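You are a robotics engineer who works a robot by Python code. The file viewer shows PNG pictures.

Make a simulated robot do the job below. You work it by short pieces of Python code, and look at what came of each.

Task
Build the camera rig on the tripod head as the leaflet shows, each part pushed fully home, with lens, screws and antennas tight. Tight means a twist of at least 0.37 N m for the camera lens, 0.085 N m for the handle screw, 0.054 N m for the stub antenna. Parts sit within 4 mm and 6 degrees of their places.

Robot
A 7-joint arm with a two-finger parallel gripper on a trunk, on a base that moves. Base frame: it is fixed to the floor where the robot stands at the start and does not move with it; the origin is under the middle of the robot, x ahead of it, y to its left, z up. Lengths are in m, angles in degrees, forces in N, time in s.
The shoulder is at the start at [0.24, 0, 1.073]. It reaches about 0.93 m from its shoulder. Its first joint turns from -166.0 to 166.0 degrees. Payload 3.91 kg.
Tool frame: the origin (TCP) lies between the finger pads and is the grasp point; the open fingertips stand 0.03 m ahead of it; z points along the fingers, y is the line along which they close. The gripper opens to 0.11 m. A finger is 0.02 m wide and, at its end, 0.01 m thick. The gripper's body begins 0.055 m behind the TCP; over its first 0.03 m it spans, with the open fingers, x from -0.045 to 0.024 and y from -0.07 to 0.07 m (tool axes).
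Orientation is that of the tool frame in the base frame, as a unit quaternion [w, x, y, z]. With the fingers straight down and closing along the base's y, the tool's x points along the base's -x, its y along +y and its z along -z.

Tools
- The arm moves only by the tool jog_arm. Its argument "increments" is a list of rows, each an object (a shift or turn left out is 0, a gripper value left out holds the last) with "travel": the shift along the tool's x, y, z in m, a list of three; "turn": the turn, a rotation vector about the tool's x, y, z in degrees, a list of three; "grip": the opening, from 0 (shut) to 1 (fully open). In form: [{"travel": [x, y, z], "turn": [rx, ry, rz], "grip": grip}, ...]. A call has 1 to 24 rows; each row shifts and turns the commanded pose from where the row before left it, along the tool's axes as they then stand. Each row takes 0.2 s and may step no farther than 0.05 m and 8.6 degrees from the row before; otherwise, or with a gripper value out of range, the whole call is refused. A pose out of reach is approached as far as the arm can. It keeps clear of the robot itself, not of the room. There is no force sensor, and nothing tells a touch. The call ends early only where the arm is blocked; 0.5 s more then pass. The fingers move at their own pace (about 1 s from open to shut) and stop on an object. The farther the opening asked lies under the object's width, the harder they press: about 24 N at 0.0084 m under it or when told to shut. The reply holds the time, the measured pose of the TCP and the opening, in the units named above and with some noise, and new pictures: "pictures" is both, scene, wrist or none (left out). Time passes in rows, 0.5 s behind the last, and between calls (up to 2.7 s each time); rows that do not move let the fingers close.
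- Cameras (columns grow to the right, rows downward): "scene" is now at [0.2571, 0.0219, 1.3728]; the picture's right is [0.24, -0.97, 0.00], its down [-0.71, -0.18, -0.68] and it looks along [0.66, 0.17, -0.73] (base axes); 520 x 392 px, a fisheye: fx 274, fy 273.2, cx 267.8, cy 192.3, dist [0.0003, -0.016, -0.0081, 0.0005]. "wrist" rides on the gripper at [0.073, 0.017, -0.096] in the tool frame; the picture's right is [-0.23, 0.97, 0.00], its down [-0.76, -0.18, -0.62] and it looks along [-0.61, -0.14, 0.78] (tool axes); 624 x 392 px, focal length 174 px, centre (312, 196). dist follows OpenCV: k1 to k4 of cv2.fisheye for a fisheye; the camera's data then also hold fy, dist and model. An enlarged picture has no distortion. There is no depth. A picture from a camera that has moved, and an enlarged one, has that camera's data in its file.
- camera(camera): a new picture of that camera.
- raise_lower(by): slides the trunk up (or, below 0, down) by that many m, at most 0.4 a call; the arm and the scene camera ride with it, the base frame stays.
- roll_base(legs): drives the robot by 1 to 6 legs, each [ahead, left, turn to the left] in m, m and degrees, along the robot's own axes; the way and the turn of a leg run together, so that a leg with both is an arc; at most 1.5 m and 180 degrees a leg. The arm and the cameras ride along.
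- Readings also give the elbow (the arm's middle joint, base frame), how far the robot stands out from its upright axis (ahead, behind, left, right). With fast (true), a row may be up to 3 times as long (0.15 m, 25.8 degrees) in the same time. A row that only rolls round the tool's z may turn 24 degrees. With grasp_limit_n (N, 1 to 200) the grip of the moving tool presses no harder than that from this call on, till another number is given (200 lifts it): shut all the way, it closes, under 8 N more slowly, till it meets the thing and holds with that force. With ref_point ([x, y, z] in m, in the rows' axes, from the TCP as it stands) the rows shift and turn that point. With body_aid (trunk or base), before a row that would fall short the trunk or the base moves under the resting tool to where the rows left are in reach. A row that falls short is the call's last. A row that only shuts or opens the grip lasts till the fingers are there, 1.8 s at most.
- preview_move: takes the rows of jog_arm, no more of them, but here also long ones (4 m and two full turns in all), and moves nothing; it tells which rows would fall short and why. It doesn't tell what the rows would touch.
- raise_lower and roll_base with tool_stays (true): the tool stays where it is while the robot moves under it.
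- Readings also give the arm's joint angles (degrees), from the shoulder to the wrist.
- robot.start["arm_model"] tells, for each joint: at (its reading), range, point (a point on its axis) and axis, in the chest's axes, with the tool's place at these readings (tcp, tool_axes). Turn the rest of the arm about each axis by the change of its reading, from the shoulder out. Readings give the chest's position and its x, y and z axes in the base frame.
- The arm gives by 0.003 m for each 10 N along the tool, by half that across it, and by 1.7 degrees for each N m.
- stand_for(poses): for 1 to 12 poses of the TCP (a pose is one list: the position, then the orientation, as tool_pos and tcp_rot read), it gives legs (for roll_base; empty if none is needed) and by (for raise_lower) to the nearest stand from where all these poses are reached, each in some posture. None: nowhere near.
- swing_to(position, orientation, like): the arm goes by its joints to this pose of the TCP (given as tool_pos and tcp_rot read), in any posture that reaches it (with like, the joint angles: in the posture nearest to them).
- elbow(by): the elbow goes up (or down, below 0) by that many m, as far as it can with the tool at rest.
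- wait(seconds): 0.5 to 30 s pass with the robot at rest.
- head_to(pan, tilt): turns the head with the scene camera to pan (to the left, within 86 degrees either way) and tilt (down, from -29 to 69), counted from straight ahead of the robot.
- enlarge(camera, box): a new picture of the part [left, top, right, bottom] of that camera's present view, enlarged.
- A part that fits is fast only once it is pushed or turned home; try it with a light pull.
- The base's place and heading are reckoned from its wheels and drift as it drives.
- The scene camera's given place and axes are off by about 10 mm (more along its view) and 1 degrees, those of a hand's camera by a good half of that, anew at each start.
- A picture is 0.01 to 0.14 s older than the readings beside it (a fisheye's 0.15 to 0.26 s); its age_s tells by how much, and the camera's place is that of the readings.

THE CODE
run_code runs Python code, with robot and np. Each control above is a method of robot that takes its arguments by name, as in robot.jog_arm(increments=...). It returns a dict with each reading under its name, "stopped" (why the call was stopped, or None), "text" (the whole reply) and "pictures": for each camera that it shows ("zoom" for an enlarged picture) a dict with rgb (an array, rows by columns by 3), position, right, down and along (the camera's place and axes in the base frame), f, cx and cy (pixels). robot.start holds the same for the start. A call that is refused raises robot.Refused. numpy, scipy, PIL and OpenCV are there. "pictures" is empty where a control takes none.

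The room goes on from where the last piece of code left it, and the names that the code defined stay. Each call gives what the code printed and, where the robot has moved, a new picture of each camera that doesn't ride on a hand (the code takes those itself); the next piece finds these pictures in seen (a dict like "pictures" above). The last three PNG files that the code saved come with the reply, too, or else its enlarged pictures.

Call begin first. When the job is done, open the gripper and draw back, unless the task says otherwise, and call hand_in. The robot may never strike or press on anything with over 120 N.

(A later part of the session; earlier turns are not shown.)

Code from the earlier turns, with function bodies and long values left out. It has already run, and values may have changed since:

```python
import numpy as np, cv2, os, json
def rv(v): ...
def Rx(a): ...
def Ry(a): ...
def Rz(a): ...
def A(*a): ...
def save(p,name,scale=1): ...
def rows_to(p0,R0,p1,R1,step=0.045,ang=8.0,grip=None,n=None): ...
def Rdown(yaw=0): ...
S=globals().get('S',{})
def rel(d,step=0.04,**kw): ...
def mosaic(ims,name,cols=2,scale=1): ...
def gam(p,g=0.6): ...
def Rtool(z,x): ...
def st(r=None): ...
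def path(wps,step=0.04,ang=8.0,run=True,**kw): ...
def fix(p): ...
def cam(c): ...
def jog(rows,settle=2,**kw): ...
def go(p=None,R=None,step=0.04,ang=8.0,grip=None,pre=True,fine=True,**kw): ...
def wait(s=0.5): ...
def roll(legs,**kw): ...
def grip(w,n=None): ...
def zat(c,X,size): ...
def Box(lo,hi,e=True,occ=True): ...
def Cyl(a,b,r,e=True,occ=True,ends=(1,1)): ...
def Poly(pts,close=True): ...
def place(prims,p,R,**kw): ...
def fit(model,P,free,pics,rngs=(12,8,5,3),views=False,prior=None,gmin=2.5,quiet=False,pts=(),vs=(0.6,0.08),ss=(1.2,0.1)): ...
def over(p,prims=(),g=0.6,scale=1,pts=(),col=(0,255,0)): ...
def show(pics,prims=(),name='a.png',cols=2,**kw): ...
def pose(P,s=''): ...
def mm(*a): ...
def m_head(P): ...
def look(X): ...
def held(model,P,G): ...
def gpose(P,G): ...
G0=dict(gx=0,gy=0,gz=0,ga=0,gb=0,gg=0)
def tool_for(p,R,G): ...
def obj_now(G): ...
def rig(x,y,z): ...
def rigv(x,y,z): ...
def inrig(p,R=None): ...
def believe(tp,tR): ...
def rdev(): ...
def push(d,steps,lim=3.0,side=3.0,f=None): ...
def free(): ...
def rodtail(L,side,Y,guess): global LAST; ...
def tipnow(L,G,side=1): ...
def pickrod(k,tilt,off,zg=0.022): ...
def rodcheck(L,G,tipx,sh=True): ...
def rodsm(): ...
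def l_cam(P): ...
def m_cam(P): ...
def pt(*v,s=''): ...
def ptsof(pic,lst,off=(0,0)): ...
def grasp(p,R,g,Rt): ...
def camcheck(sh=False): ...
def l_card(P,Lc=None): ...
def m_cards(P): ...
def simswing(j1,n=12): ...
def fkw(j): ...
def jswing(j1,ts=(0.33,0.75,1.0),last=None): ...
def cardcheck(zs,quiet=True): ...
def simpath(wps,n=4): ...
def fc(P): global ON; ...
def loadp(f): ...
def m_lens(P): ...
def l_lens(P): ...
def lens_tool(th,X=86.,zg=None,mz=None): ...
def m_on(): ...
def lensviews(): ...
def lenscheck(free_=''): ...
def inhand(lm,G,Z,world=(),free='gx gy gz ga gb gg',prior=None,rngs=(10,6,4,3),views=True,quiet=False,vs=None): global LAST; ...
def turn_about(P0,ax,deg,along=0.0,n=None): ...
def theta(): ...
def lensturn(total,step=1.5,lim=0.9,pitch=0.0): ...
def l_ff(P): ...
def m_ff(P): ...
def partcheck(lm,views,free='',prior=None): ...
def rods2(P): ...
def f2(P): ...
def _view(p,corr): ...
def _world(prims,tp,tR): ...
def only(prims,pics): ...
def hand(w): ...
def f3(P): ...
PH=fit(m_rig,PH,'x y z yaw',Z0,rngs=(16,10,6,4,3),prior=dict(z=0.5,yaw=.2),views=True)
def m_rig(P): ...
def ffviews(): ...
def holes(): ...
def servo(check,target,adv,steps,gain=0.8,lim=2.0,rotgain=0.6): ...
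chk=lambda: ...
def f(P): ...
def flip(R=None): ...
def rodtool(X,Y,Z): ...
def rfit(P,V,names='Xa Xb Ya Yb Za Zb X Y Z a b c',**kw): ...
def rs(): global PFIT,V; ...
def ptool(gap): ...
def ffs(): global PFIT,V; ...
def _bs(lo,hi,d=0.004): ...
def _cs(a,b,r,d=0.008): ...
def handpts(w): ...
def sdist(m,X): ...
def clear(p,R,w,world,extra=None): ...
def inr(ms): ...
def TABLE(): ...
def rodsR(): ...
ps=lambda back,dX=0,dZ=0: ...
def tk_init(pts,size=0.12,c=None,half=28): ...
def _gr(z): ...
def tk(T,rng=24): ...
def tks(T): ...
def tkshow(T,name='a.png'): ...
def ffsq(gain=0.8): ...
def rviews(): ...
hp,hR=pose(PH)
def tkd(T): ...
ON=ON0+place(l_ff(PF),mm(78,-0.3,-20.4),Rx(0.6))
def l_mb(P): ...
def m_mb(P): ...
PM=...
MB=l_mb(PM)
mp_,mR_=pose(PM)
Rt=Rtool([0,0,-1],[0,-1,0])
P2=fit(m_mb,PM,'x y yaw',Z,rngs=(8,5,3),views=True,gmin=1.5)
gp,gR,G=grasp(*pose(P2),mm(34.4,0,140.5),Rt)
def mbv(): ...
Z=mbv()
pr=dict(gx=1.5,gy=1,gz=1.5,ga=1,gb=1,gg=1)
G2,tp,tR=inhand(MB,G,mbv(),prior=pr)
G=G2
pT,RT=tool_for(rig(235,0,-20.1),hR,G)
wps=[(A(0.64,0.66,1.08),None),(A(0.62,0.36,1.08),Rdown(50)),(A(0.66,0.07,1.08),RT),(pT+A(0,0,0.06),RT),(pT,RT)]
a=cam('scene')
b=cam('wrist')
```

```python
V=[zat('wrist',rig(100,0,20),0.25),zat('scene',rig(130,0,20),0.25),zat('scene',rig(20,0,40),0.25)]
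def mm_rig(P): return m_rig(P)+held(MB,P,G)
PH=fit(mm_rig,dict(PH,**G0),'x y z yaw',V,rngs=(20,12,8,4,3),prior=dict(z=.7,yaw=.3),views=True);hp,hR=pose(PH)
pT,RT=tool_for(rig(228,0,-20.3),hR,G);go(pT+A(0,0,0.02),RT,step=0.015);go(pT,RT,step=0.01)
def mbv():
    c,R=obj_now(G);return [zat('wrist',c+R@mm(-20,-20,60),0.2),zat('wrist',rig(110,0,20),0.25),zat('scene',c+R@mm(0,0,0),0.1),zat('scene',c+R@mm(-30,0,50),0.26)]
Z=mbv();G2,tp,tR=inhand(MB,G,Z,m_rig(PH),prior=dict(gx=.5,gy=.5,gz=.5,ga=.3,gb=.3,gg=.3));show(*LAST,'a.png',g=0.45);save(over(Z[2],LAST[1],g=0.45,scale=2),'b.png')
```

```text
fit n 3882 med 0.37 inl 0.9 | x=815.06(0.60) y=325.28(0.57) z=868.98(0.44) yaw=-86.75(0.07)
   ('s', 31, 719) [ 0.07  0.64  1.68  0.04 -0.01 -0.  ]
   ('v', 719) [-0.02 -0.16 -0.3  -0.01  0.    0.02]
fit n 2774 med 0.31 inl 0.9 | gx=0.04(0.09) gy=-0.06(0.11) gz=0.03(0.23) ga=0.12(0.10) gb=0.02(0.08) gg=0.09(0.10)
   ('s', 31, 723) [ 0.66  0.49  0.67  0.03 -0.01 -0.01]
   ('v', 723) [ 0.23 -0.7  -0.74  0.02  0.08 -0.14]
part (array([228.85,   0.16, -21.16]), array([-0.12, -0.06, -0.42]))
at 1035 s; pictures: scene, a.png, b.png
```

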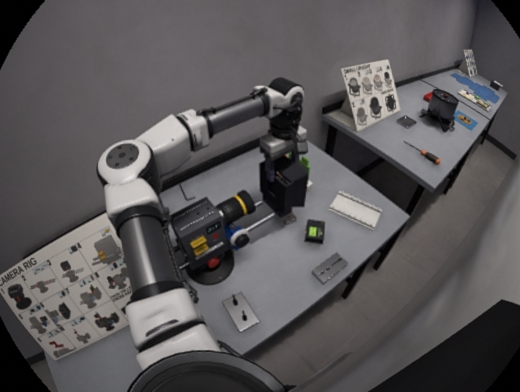

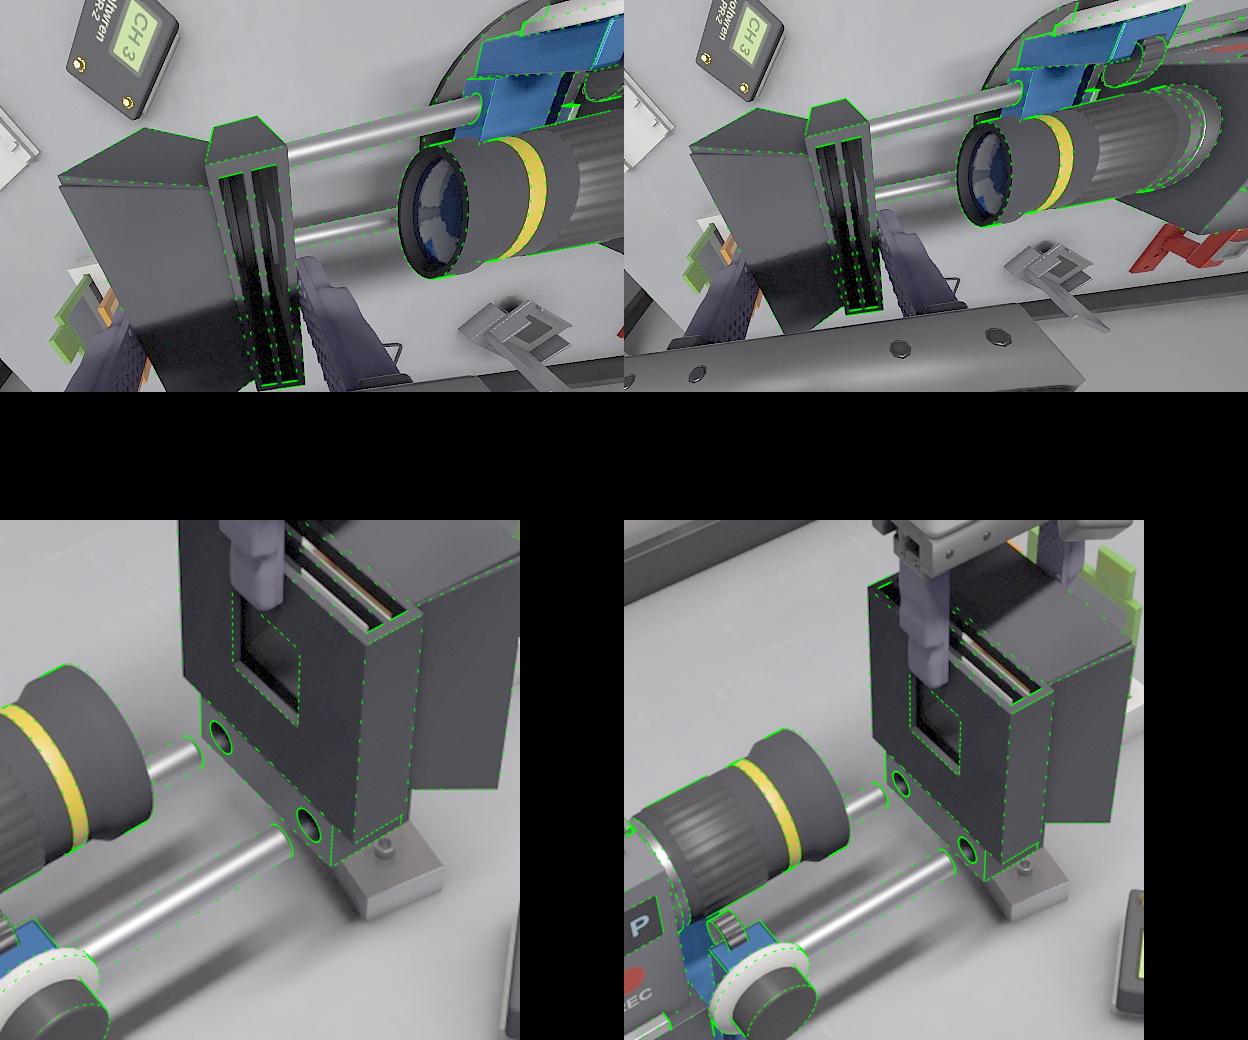

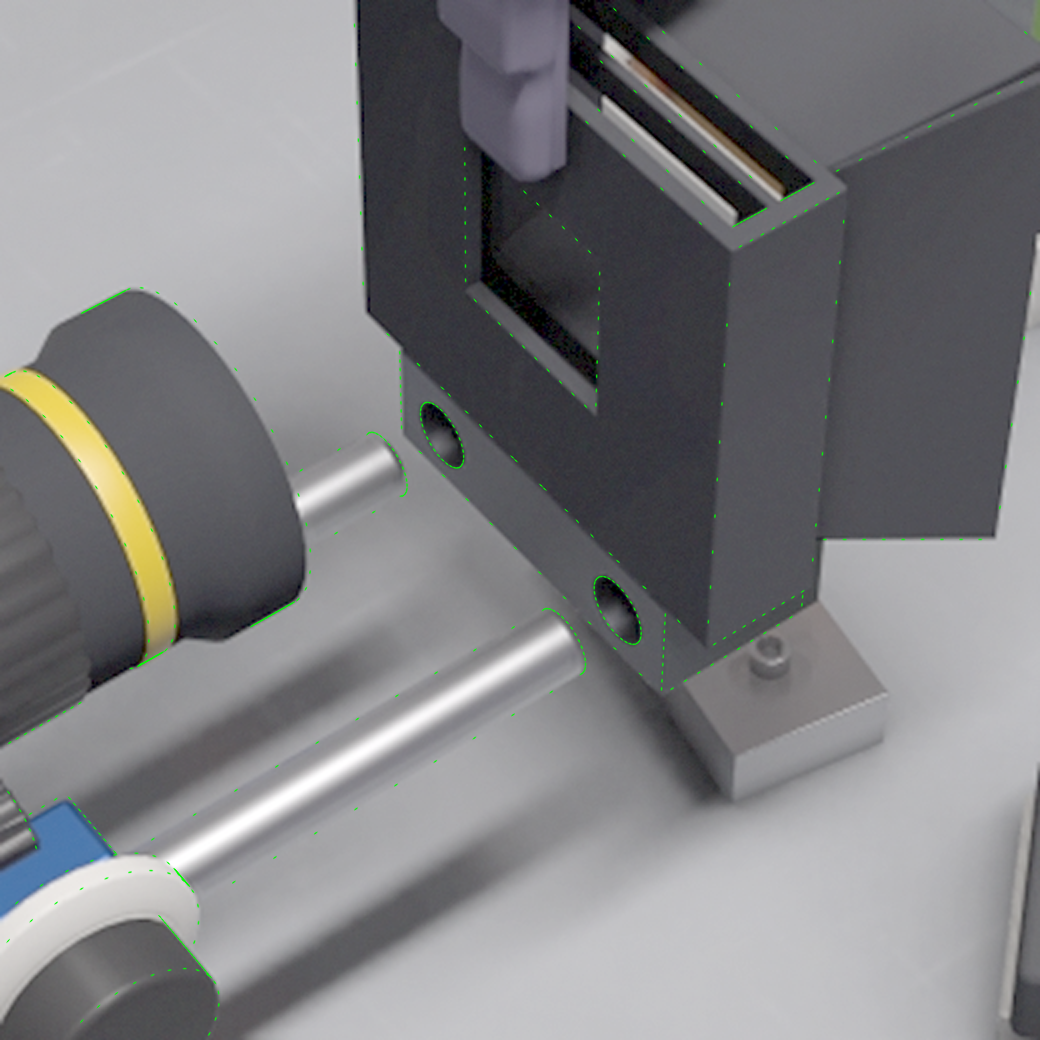

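```python
G=G2
def rodsP(P,x0=60,x1=215.3):
    return sum([[Cyl(mm(x0,Y,-20.2),mm(x1-np.sign(x1)*.8,P['Y'+s],P['Z'+s]),0.00745,ends=(0,1))] for s,Y in(('a',30),('b',-30))],[])
RP=dict(Ya=30,Yb=-30,Za=-20.2,Zb=-20.2)
def oncheck(lm,views,rods=rodsP,free='Ya Yb Za Zb',prior=None,others=lambda:[],quiet=True):
    global LAST,RP
    Z=views();f=lambda P:m_head(PH)+inr(rods(P)+ON+others())+held(lm,P,G)
    if S['contact']:
        for z in Z:
            z['tool']=(S['mp'].copy(),S['mR'].copy())
            if z['cam']=='wrist': fix(z)
    pr=dict(Ya=1,Yb=1,Za=1,Zb=1,gx=.3,gy=.3,gz=.3,ga=.3,gb=.5,gg=.3);pr.update(prior or {})
    P=fit(f,dict(G0,**RP),free,Z,rngs=(10,6,4,3),views=True,prior=pr,ss=(2,0.1),vs=(1.5,0.15),quiet=quiet,gmin=1.5)
    _,tp,tR=_view(Z[0],P['_corr']);G2=gpose(P,G);S['vis']=(tp,tR,G2);LAST=(Z,f(P));RP={k:P[k] for k in RP}
    return inrig(tp+tR@G2[0],tR@G2[1])
def rps(): return ' '.join('%s=%.2f'%kv for kv in RP.items())
def trim(e,r_,target,gain=1.0,rg=1.0):
    c=S['p']+S['R']@S['vis'][2][0];dR=rv(-hR@r_*rg);jog(rows_to(S['p'],S['R'],c+dR@(S['p']-c)+rigv(*((np.array(target)-e)*gain)),dR@S['R'],step=0.004))
for i in range(4):
    e,r_=oncheck(MB,mbv);print(e,r_,rps())
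    if i<3: trim(e,r_,[219.5,(RP['Ya']+RP['Yb'])/2,(RP['Za']+RP['Zb'])/2],0.9,0.8)
save(over(LAST[0][2],LAST[1],g=0.45,scale=2),'b.png')
```

```text
[228.88   0.12 -21.2 ] [-0.13 -0.03 -0.45] Ya=29.76 Yb=-29.94 Za=-20.52 Zb=-20.52
[220.59  -0.42 -20.9 ] [-0.05 -0.15  0.14] Ya=30.14 Yb=-29.72 Za=-21.03 Zb=-21.11
[220.36  -0.33 -21.28] [-0.05 -0.1   0.13] Ya=30.34 Yb=-29.57 Za=-21.28 Zb=-21.40
[218.08   0.75 -20.95] [ 0.21  0.23 -0.37] Ya=30.49 Yb=-29.60 Za=-21.35 Zb=-21.16
at 1038 s; pictures: scene, b.png
```

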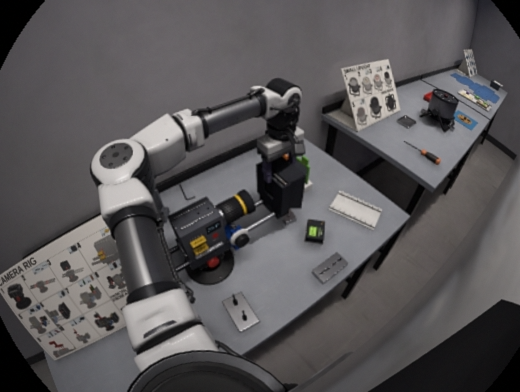

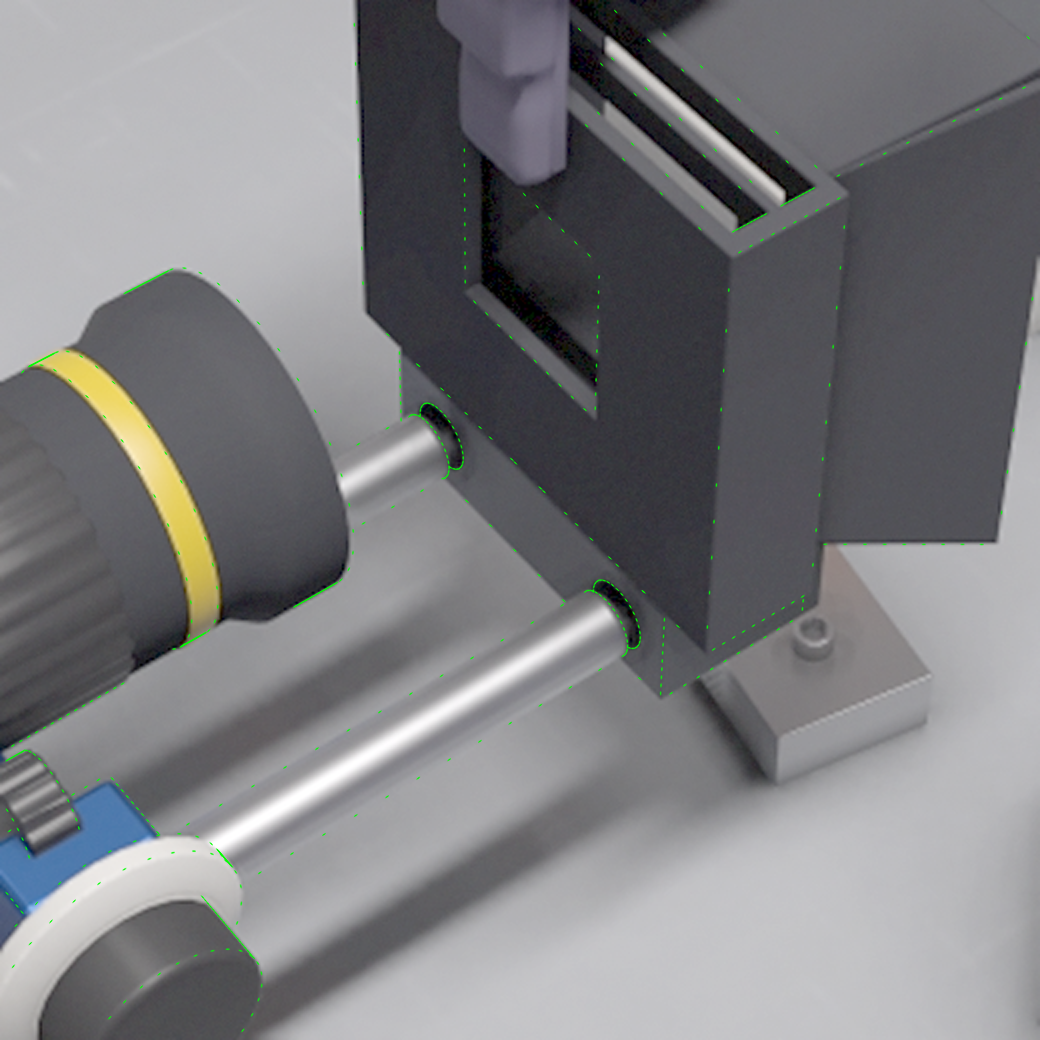

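```python
S['contact']=True
def slide(lm,views,steps,target,adv=A(-1,0,0),lim=2.0,gain=0.7,rg=0.5,**kw):
    e,r_=oncheck(lm,views,**kw);ex=e@adv
    for s in steps:
        t=np.array(target(e) if callable(target) else target,float);d=t-e;d-=adv*(d@adv)
        trim(e,r_*(np.abs(r_)>0.15),e+d*gain+adv*s,1.0,rg);ex+=s
        e,r_=oncheck(lm,views,**kw);lag=ex-e@adv;dv,dr=rdev()
        print('  at',e,'rot',r_,'lag %.1f'%lag,rps(),'dev',dv.round(1),dr.round(1))
        if lag>lim: print('  stop: lag');return False
    return True
slide(MB,mbv,[1,1,1,1,1,1.5],[0,0.2,-20.8])
save(over(LAST[0][2],LAST[1],g=0.45,scale=2),'b.png')
```

```text
at [217.38   1.21 -20.96] rot [0.19 0.18 0.18] lag 0.3 Ya=30.52 Yb=-29.68 Za=-21.29 Zb=-21.01 dev [0.3 0.4 0.3] [0.1 0.1 0.3]
  at [216.8    0.02 -20.72] rot [0.16 0.12 0.16] lag 0.7 Ya=30.49 Yb=-29.74 Za=-21.25 Zb=-21.03 dev [ 1.  -0.9  0.1] [0.1 0.1 0.3]
  at [215.58   0.28 -20.09] rot [-0.13 -0.35 -0.37] lag 0.5 Ya=30.50 Yb=-29.57 Za=-21.25 Zb=-21.26 dev [-0.5  0.9  0.9] [-0.  -0.3 -0.2]
  at [214.97   0.5  -20.71] rot [0.16 0.07 0.12] lag 0.9 Ya=30.65 Yb=-29.53 Za=-21.60 Zb=-21.43 dev [-0.  -0.5  0.6] [ 0.2 -0.1  0.2]
  at [213.36   0.1  -20.6 ] rot [-0.13  0.17  0.04] lag 0.3 Ya=30.43 Yb=-29.73 Za=-21.59 Zb=-21.14 dev [0.1 1.7 0.9] [-0.  -0.   0.2]
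  at [211.38  -0.01 -20.7 ] rot [-0.06  0.15  0.14] lag -0.2 Ya=30.39 Yb=-29.81 Za=-21.48 Zb=-21.06 dev [-0.2 -0.8  0.1] [0.1 0.  0.3]
at 1042 s; pictures: scene, b.png
```

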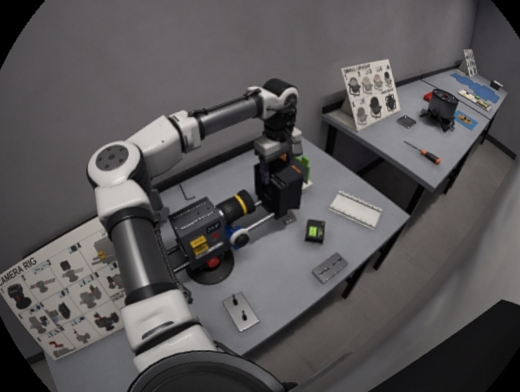

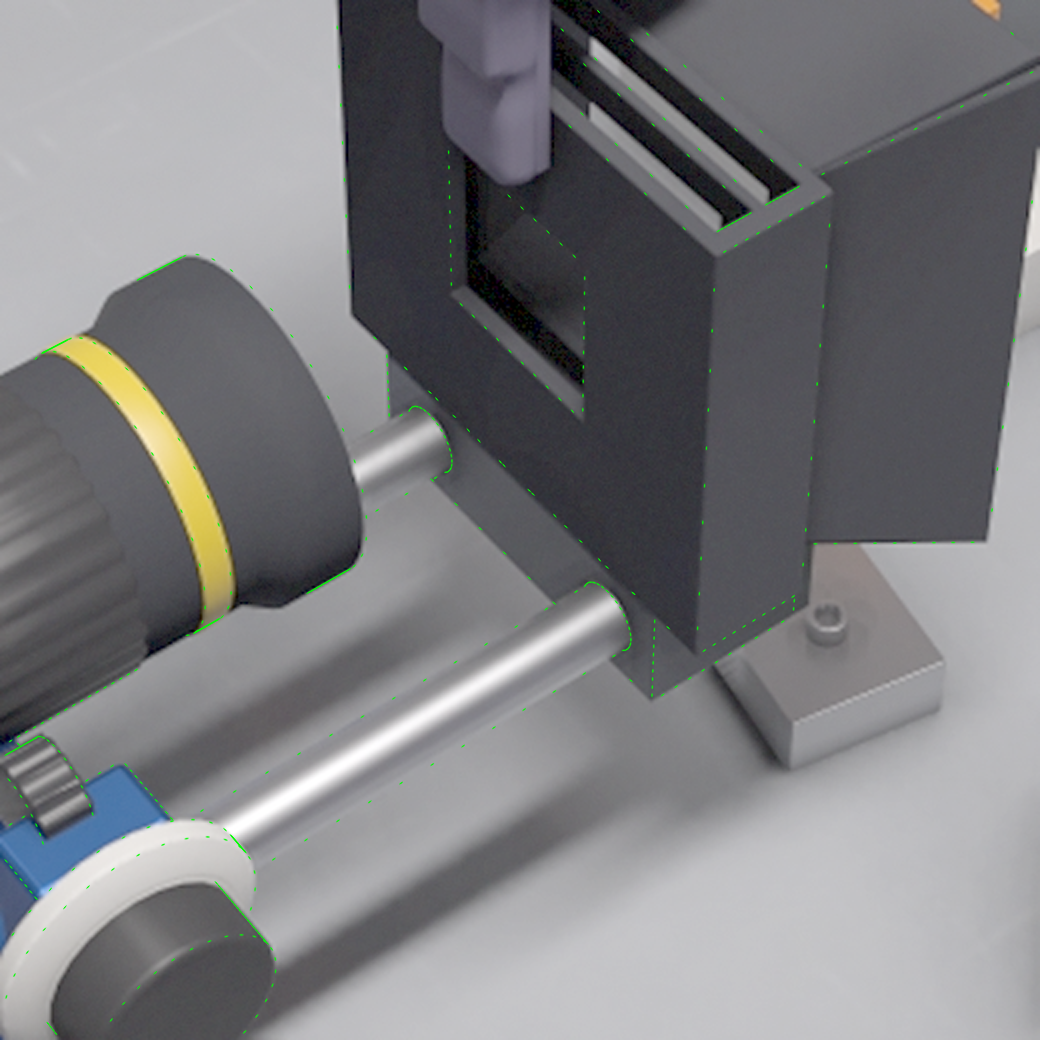

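```python
ok=slide(MB,mbv,[2,3,3,4,4,4,4,4,4,4,4,4,4,3],lambda e:[0,0.05,-20.45-0.3*(e[0]-154)/60],gain=0.4,rg=0.4,lim=2.5)
show(*LAST,'a.png',g=0.45)
```

```text
at [209.71  -0.43 -20.16] rot [-0.25  0.16  0.15] lag 0.3 Ya=30.28 Yb=-29.98 Za=-21.29 Zb=-20.88 dev [-0.1  0.2  0.8] [-0.1  0.1  0.2]
  at [206.19  -0.07 -20.57] rot [-0.06  0.08 -0.03] lag -0.2 Ya=30.06 Yb=-30.09 Za=-21.34 Zb=-20.62 dev [-1.1  0.8  0.9] [-0.  -0.1  0.1]
  at [203.3   -0.14 -20.53] rot [-0.1   0.06  0.06] lag -0.1 Ya=30.12 Yb=-30.09 Za=-21.22 Zb=-20.68 dev [-0.7  0.   0.6] [0.  0.  0.1]
  at [200.14   0.06 -20.67] rot [-0.08  0.03  0.08] lag 0.8 Ya=29.98 Yb=-30.09 Za=-21.29 Zb=-20.70 dev [-0.  -0.3 -0. ] [0.  0.  0.2]
  at [195.62   0.06 -20.56] rot [-0.14  0.05  0.05] lag 0.2 Ya=30.00 Yb=-30.07 Za=-21.26 Zb=-20.65 dev [-0.5  0.1  0.7] [-0.1  0.   0.1]
  at [192.45   0.11 -20.44] rot [-0.22 -0.03  0.07] lag 1.1 Ya=29.99 Yb=-30.02 Za=-21.27 Zb=-20.54 dev [-0.5 -0.   1.3] [-0.2 -0.1  0.2]
  at [187.94  -0.42 -20.46] rot [-0.1   0.01  0.05] lag 0.6 Ya=29.98 Yb=-30.06 Za=-21.27 Zb=-20.48 dev [ 0.3 -0.5  1.8] [-0.1 -0.   0.1]
  at [183.82  -0.15 -20.4 ] rot [-0.13  0.02  0.06] lag 0.4 Ya=29.98 Yb=-30.09 Za=-21.28 Zb=-20.46 dev [-0.1  0.3  1.1] [-0.2  0.   0.1]
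  at [180.49  -0.21 -19.79] rot [-0.11 -0.01 -0.01] lag 1.1 Ya=29.96 Yb=-30.14 Za=-21.28 Zb=-20.25 dev [-0.3  0.4  1.8] [-0.1 -0.   0.1]
  at [176.74  -0.06 -20.45] rot [-0.05 -0.1  -0.02] lag 1.4 Ya=29.93 Yb=-30.17 Za=-21.30 Zb=-20.20 dev [ 0.4 -0.8  1.3] [-0.  -0.1  0.1]
  at [171.5    0.05 -20.52] rot [-0.11 -0.04  0.06] lag 0.1 Ya=29.92 Yb=-30.18 Za=-21.30 Zb=-20.17 dev [-0.   0.   1.1] [-0.1  0.   0.1]
  at [168.78   0.24 -20.5 ] rot [-0.24 -0.23 -0.07] lag 1.4 Ya=29.93 Yb=-30.11 Za=-21.30 Zb=-20.13 dev [ 0.3 -0.4  2. ] [-0.3 -0.3 -0. ]
  at [163.47   0.34 -20.59] rot [-0.07 -0.07 -0.07] lag 0.1 Ya=29.93 Yb=-30.09 Za=-21.30 Zb=-20.15 dev [-1.8  0.6  1.6] [-0.1 -0.2  0.1]
  at [161.19   0.33 -20.37] rot [ 0.   -0.11 -0.09] lag 0.8 Ya=29.93 Yb=-30.11 Za=-21.30 Zb=-20.11 dev [0.2 1.  1.6] [-0.1 -0.2 -0. ]
at 1054 s; pictures: scene, a.png
```

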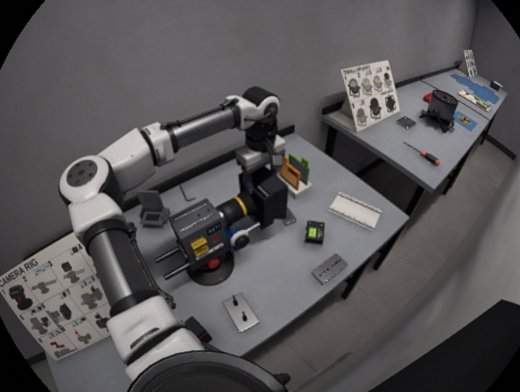

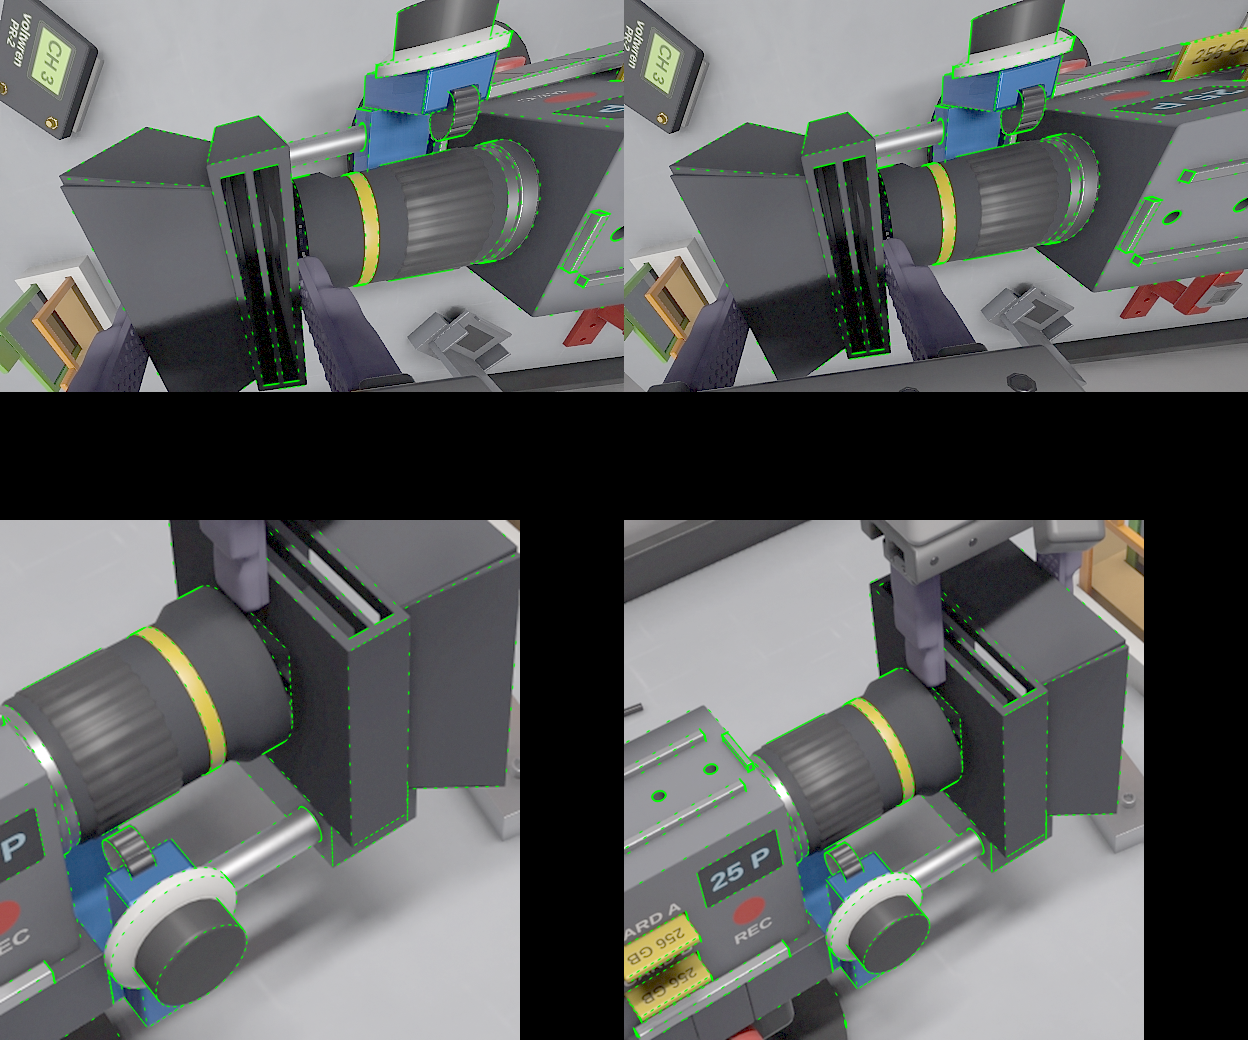

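```python
T=tk_init(dict(cam=rig(35,-38,75),lens=rig(143,-12,83),base=rig(40,-45,2),mb=rig(160,-57,104),rod=rig(96,-30,-13)),size=0.26,half=16)
for s in [2,2,2,1,1,1,1,1,0.7,0.7]:
    e,r_=oncheck(MB,mbv,free='ga gy gx gz')
    trim(e,r_*0,e+A(-s,0,0),1.0,0);e,r_=oncheck(MB,mbv,free='ga gy gx gz');dv,dr=rdev()
    print(e,r_,'dev',dv.round(1),dr.round(2),tks(T))
    if dv[0]>1.6 and e[0]<155: break
tkshow(T,'b.png')
```

```text
[159.55   0.35 -20.53] [ 0.02 -0.07 -0.08] dev [0.1 0.3 1.6] [-0.1  -0.28  0.06] cam(-0.04,0.04) lens(-1.82,0.78) base(-0.06,0.05) mb(-1.56,1.15) rod(-0.01,0.05)
[156.23   0.28 -20.46] [ 0.13  0.12 -0.05] dev [0.1 0.  1.9] [ 0.02 -0.08 -0.01] cam(0.19,-0.04) lens(-3.17,2.06) base(0.14,-0.03) mb(-3.43,2.60) rod(0.11,0.05)
[156.06   0.34 -20.42] [ 0.05  0.07 -0.11] dev [1.7 0.3 2. ] [-0.07 -0.15 -0.04] cam(-0.10,0.04) lens(-3.65,2.03) base(-0.10,0.05) mb(-4.17,2.56) rod(-0.05,0.04)
[154.11   0.23 -20.11] [ 0.13  0.1  -0.07] dev [ 0.8 -0.3  1.2] [0.   0.01 0.07] cam(0.07,0.02) lens(-3.52,2.70) base(0.06,0.02) mb(-5.16,3.38) rod(0.08,0.06)
[152.38   0.26 -20.21] [ 0.14  0.18 -0.06] dev [-0.  -1.1  1.7] [ 0.04  0.04 -0.06] cam(0.07,0.02) lens(-3.53,3.27) base(0.05,0.03) mb(-6.65,4.22) rod(0.08,0.06)
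[152.38   0.32 -20.39] [ 0.06  0.08 -0.08] dev [ 0.7 -0.8  1.6] [-0.05 -0.08 -0.06] cam(-0.12,0.08) lens(-3.82,3.34) base(-0.13,0.09) mb(-7.23,4.29) rod(-0.03,0.07)
[152.39   0.39 -20.45] [ 0.11  0.05 -0.08] dev [1.5 0.9 2.1] [ 0.03 -0.17  0.05] cam(-0.23,0.13) lens(-3.90,3.38) base(-0.22,0.14) mb(-7.37,4.42) rod(-0.05,0.07)
[152.49   0.35 -20.37] [ 0.15 -0.04 -0.13] dev [ 1.9 -0.3  2.3] [ 0.08 -0.3  -0.04] cam(-0.48,0.18) lens(-4.17,3.47) base(-0.43,0.17) mb(-7.63,4.49) rod(-0.23,0.07)
at 1059 s; pictures: scene, b.png
```

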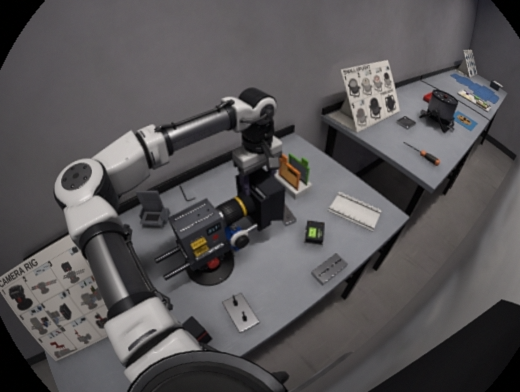

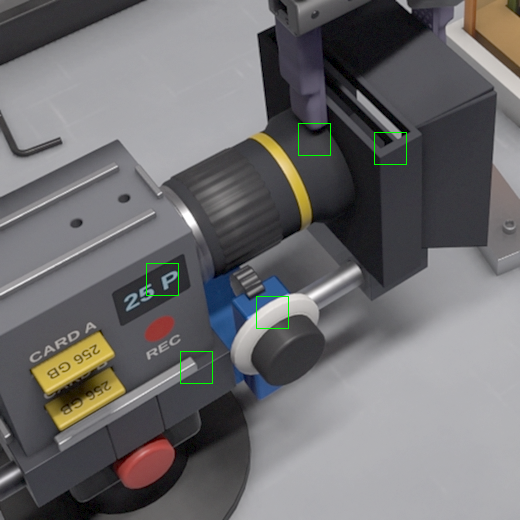

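```python
T=tk_init(dict(cam=rig(35,-38,75),base=rig(40,-45,2),mb=rig(153,-57,104),mb2=rig(153,-57,-5),hood=rig(222,-66,117)),size=0.26,half=16)
rel(rigv(-0.8,0,0));print(oncheck(MB,mbv,free='ga gy gx gz'),rdev()[0].round(1),tks(T))
rel(rigv(2.0,0,0));print(oncheck(MB,mbv,free='ga gy gx gz'),rdev()[0].round(1),tks(T))
print(grip(0.095,14),tks(T));free();wait(1);print(tks(T))
rel([0,0,0.05],step=0.015);print(tks(T))
def f_mb(P): return m_head(P)+place(rodsP(P)+ON+place(MB,mm(P['X'],P['Y'],P['Z']),Rz(P['c'])@Ry(P['b'])@Rx(P['a'])),*pose(P))
PX=dict(PH,X=152.5,Y=0,Z=-20.3,a=0,b=0,c=0,Ya=30,Yb=-30,Za=-20.3,Zb=-20.3)
V=[zat('wrist',rig(150,0,70),0.22),zat('wrist',rig(80,0,20),0.25),zat('scene',rig(150,-20,40),0.2),zat('scene',rig(30,0,40),0.25)]
PX=fit(f_mb,PX,'x y z yaw X Y Z a b c Zb',V,rngs=(8,5,3),views=True,prior=dict(x=1,y=1,z=.5,yaw=.2),gmin=1.5);show(V,f_mb(PX),'a.png',g=0.45)
```

```text
(array([152.68,   0.37, -20.41]), array([ 0.15, -0.17, -0.11])) [ 2.6 -0.3  2.3] cam(-0.08,0.03) base(-0.06,0.02) mb(-0.14,0.12) mb2(0.05,-0.04) hood(-0.08,-0.02)
(array([152.7 ,   0.36, -20.46]), array([ 0.14, -0.12, -0.1 ])) [ 0.8 -0.3  2.2] cam(0.59,-0.19) base(0.52,-0.17) mb(0.61,-0.04) mb2(0.67,-0.17) hood(0.53,0.05)
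0.0952 cam(0.56,-0.19) base(0.48,-0.16) mb(1.03,-0.29) mb2(0.69,-0.19) hood(0.82,0.25)
cam(0.50,-0.15) base(0.45,-0.14) mb(0.98,-0.26) mb2(0.65,-0.17) hood(0.76,0.28)
cam(0.48,-0.15) base(0.44,-0.15) mb(1.03,-0.32) mb2(0.63,-0.17) hood(0.75,0.28)
fit n 4860 med 0.37 inl 0.91 | x=814.98(0.50) y=325.90(0.49) z=868.72(0.38) yaw=-86.67(0.07) X=152.76(0.24) Y=0.02(0.22) Z=-20.33(0.24) a=-0.01(0.10) b=0.12(0.11) c=-0.13(0.13) Zb=-20.65(1.33)
   ('s', 31, 757) [-0.56  1.    1.98  0.04  0.01  0.05]
   ('v', 757) [ 0.17 -0.47 -0.12  0.01 -0.01 -0.02]
at 1064 s; pictures: scene, a.png
```

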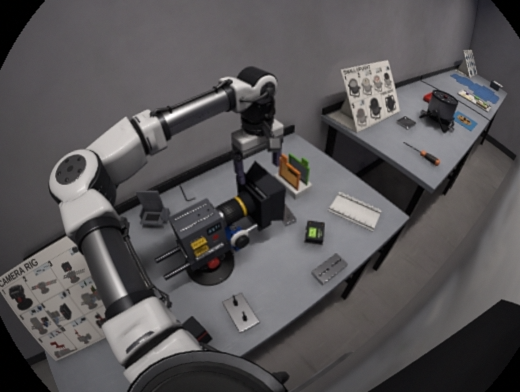

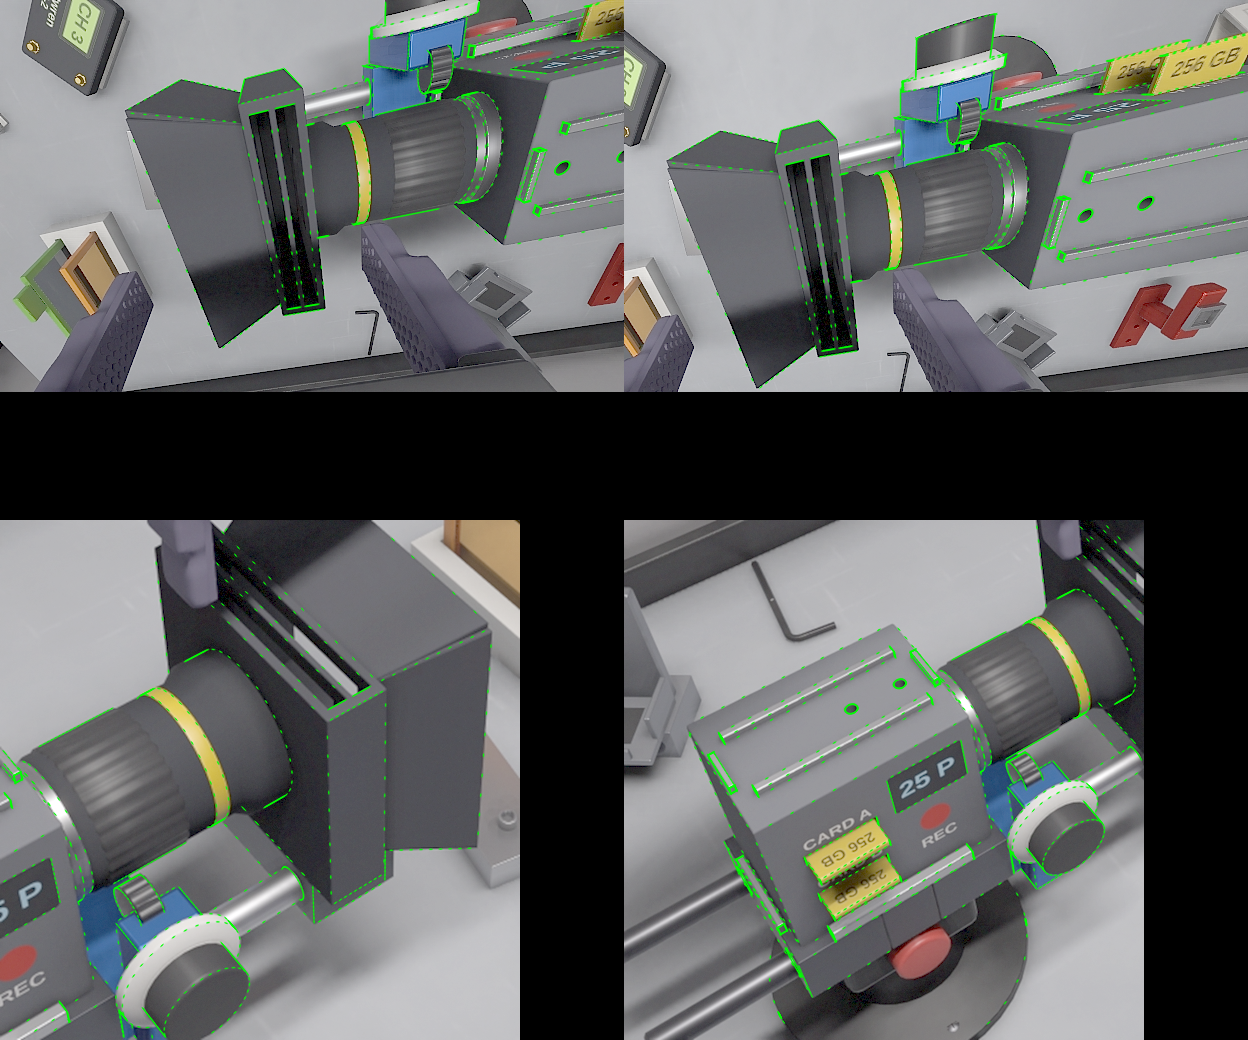

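```python
PH.update({k:PX[k] for k in('x','y','z','yaw')});hp,hR=pose(PH)
ONM=place(MB,mm(152.7,0,-20.3),np.eye(3));ON=ON+ONM
go(A(0.80,0.10,1.12),Rdown(3));roll([[0,-0.25,0]],tool_stays=True);st();print(S['r']['robot x, y, heading'])
look(A(.92,0.0,.85))
go(A(0.86,-0.06,1.0),Rdown(3));st()
zs=zat('scene',A(.94,-.07,.83),0.22);w1=zat('wrist',A(.94,-.07,.83),0.24);save(gam(zs),'a.png',2);save(gam(w1),'b.png',2)
```

```text
None []
base [0.1511, 0.2026, -0.6]
t 1072.2 p [0.8009 0.0991 1.1184] z [-0.003  0.001 -1.   ] y [-0.053  0.999  0.002] w 0.0952 j [ -44  100   70  113 -108 -104  -76] elb [0.66 0.42 1.23] 
[0.1511, 0.2026, -0.6]
t 1076.2 p [ 0.8597 -0.0601  0.9999] z [ 0.003 -0.001 -1.   ] y [-0.054  0.999 -0.001] w 0.0952 j [-19  97  88  95 -97 -91 -80] elb [0.74 0.28 1.19]
at 1076 s; pictures: scene, a.png, b.png
```

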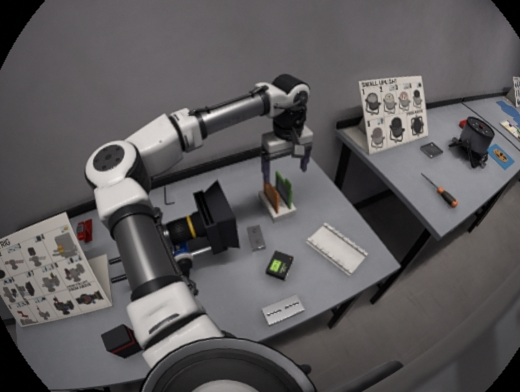

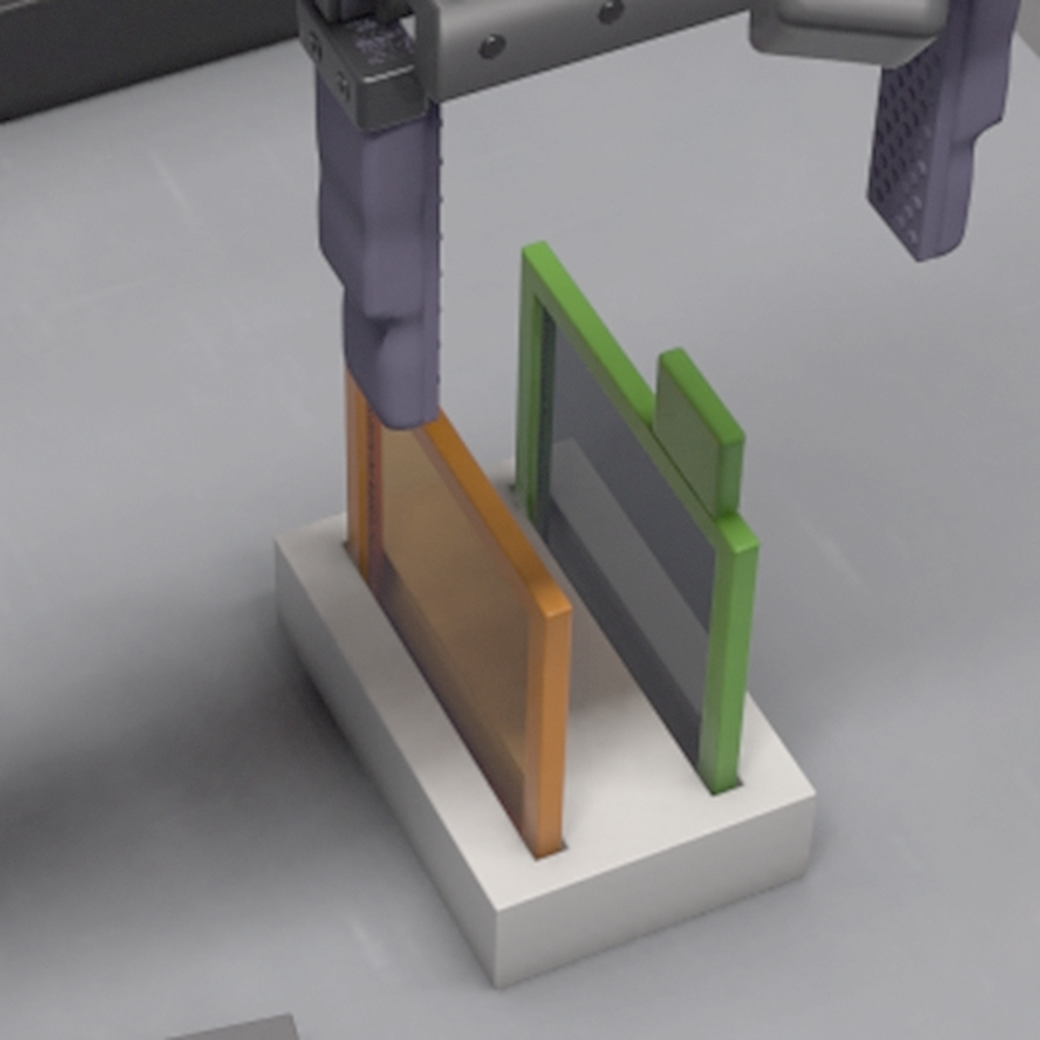

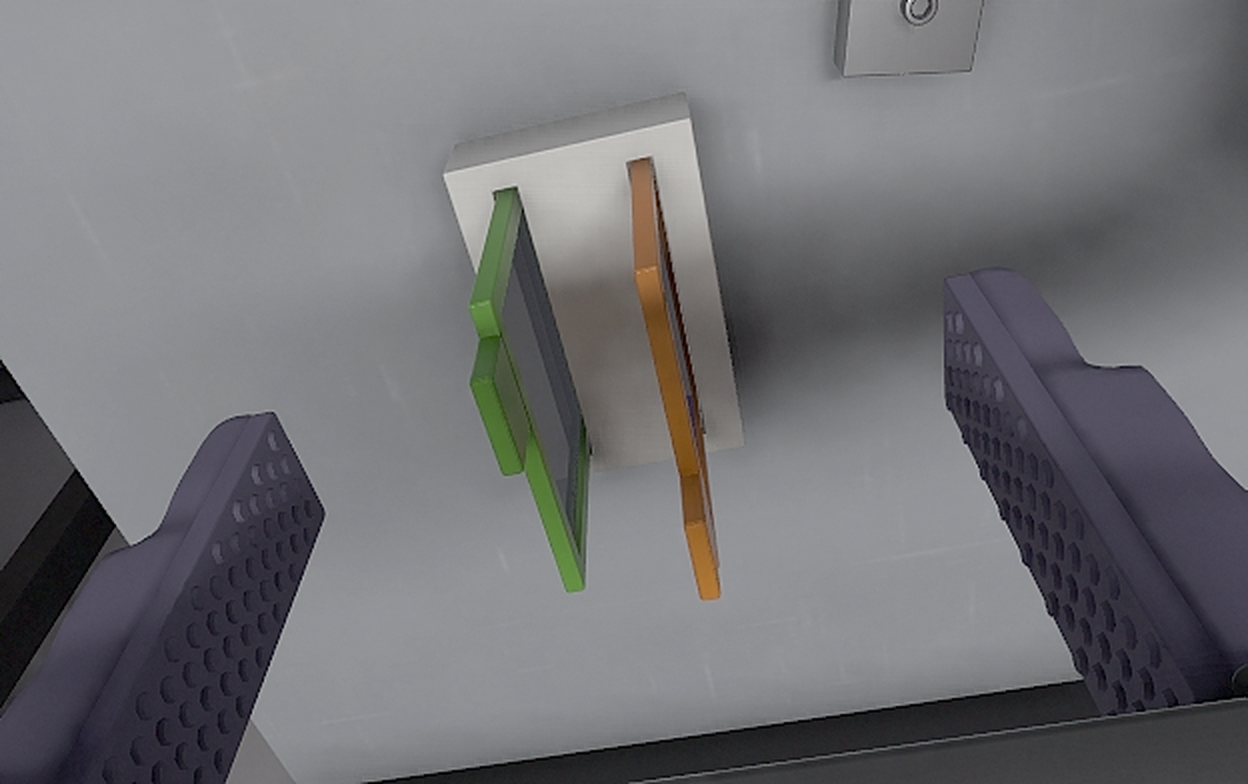

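```python
open('models2.py','a').write('''
def l_ft(P):
    T,W,H,b=P['T']/2,P['W']/2,P['H'],P['fb']
    return [Box(mm(-T,-W,-H),mm(T,W,0)),Box(mm(-P['tt']/2,P['t0'],0),mm(P['tt']/2,P['t1'],P['th']))]+sum([Poly([mm(s*T,-W+b,-H+b),mm(s*T,W-b,-H+b),mm(s*T,W-b,-b),mm(s*T,-W+b,-b)]) for s in(1,-1)],[])
def l_stand(P): return [Box(mm(-P['SL']/2,-P['SW']/2,0),mm(P['SL']/2,P['SW']/2,P['SH']))]
def m_fts(P): return place(l_ft(P),*pose(P,'g'))+place(l_ft(P),*pose(P,'o'))+place(l_stand(P),*pose(P,'s'))
''');exec(open('models2.py').read())
PT=dict(T=7,W=104,H=104,fb=7,tt=7,t0=13,t1=43,th=25,xg=935,yg=-90,zg=860,yawg=90,xo=935,yo=-50,zo=860,yawo=-90,xs=935,ys=-70,zs=749.5,yaws=0,SL=125,SW=72,SH=25,pitchg=0,pitcho=0,rollg=0,rollo=0)
def pts_(pic,lst,s,k=2): return [(pic,pt(*e.split(','),s=s),u/k,v/k) for e,u,v in lst]
pts=pts_(zs,[('T/2,-W/2,0',524,247),('-T/2,-W/2,0',545,242),('T/2,W/2,0',733,550),('-T/2,W/2,0',759,543),('tt/2,t0,th',659,352),('-tt/2,t0,th',681,347),('tt/2,t1,th',723,444),('-tt/2,t1,th',745,437)],'g')
pts+=pts_(w1,[('T/2,W/2,0',492,300),('-T/2,W/2,0',470,305),('T/2,-W/2,0',585,589),('-T/2,-W/2,0',567,592),('-tt/2,t1,th',471,382),('tt/2,t1,th',493,377),('-tt/2,t0,th',503,474),('tt/2,t0,th',523,471)],'g')
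pts+=pts_(zs,[('-T/2,-W/2,0',545,616),('T/2,-W/2,0',572,609)],'o')+pts_(w1,[('T/2,-W/2,0',636,272),('-T/2,-W/2,0',658,268),('tt/2,t1,th',701,600),('-tt/2,t1,th',720,597),('tt/2,t0,th',685,523)],'o')
pts+=pts_(zs,[('-SL/2,SW/2,SH',497,910),('-SL/2,-SW/2,SH',816,792),('SL/2,SW/2,SH',275,540),('-SL/2,SW/2,0',497,988)],'s')+pts_(w1,[('-SL/2,SW/2,SH',691,118),('-SL/2,-SW/2,SH',444,175),('SL/2,SW/2,SH',744,445)],'s')
fr='xg yg zg yawg xo yo zo yawo xs ys yaws SL SW SH T W tt t0 t1 th'
PT=fit(m_fts,PT,fr,[],pts=pts)
go(A(0.90,0.02,1.0),Rdown(-60));w2=zat('wrist',A(.94,-.07,.83),0.24);zs2=zat('scene',A(.94,-.07,.83),0.18)
PT=fit(m_fts,PT,fr+' fb pitchg pitcho',[zs,w1,w2,zs2],rngs=(6,4,3),views=True,prior=dict(pitchg=2,pitcho=2));show([w1,w2,zs2],m_fts(PT),'a.png')
```

```text
fit n 60 med 0.88 inl 0.7 | xg=943.24(0.90) yg=-98.34(0.45) zg=856.46(1.11) yawg=92.83(0.27) xo=940.93(1.04) yo=-54.10(0.35) zo=856.31(1.43) yawo=-86.66(0.42) xs=941.28(0.78) ys=-76.31(0.44) yaws=3.36(0.28) SL=122.35(0.91) SW=79.01(0.68) SH=28.56(1.09) T=5.81(0.41) W=102.91(0.67) tt=5.30(0.43) t0=13.64(0.50) t1=42.79(0.46) th=24.07(0.51)
  pts [-1.6  0.  -0.5 -1.1 -0.7  0.2 -1.4 -0.4 -1.2  0.4 -1.  -0.7 -1.4 -0.8 -1.  -1.  -1.2 -0.2 -0.9 -0.6 -1.6 -0.8 -1.4 -0.9 -1.3 -1.4 -2.  -0.9 -0.6 -0.4 -1.
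 -0.6 -1.  -0.3 -1.9 -1.2 -1.5 -1.  -1.4 -1.3  0.4 -0.3 -0.2 -0.3 -0.4  0.4 -0.3 -0.4 -0.8 -0.2 -0.7 -0.9 -1.3 -0.1 -2.2 -0.5 -1.2 -0.9 -0.5 -1.6]
fit n 1414 med 0.23 inl 0.96 | xg=942.76(0.57) yg=-97.93(0.53) zg=858.49(0.60) yawg=92.95(0.17) xo=940.33(0.56) yo=-54.11(0.49) zo=858.43(0.59) yawo=-86.86(0.18) xs=941.57(0.59) ys=-76.07(0.54) yaws=3.14(0.18) SL=123.32(0.58) SW=79.34(0.39) SH=30.20(0.56) T=5.96(0.20) W=103.43(0.31) tt=5.80(0.20) t0=13.40(0.21) t1=42.44(0.21) th=23.73(0.25) fb=7.38(0.31) pitchg=-0.15(0.21) pitcho=0.06(0.23)
   ('s', 33, 761) [ 0.38  0.03  0.52 -0.01 -0.05  0.02]
   ('s', 33, 763) [ 0.45  0.1   0.31 -0.01 -0.04  0.03]
   ('v', 761) [-0.17 -0.33  0.03 -0.02 -0.   -0.01]
   ('v', 763) [-0.04  0.3  -0.36  0.03  0.   -0.  ]
at 1079 s; pictures: scene, a.png
```

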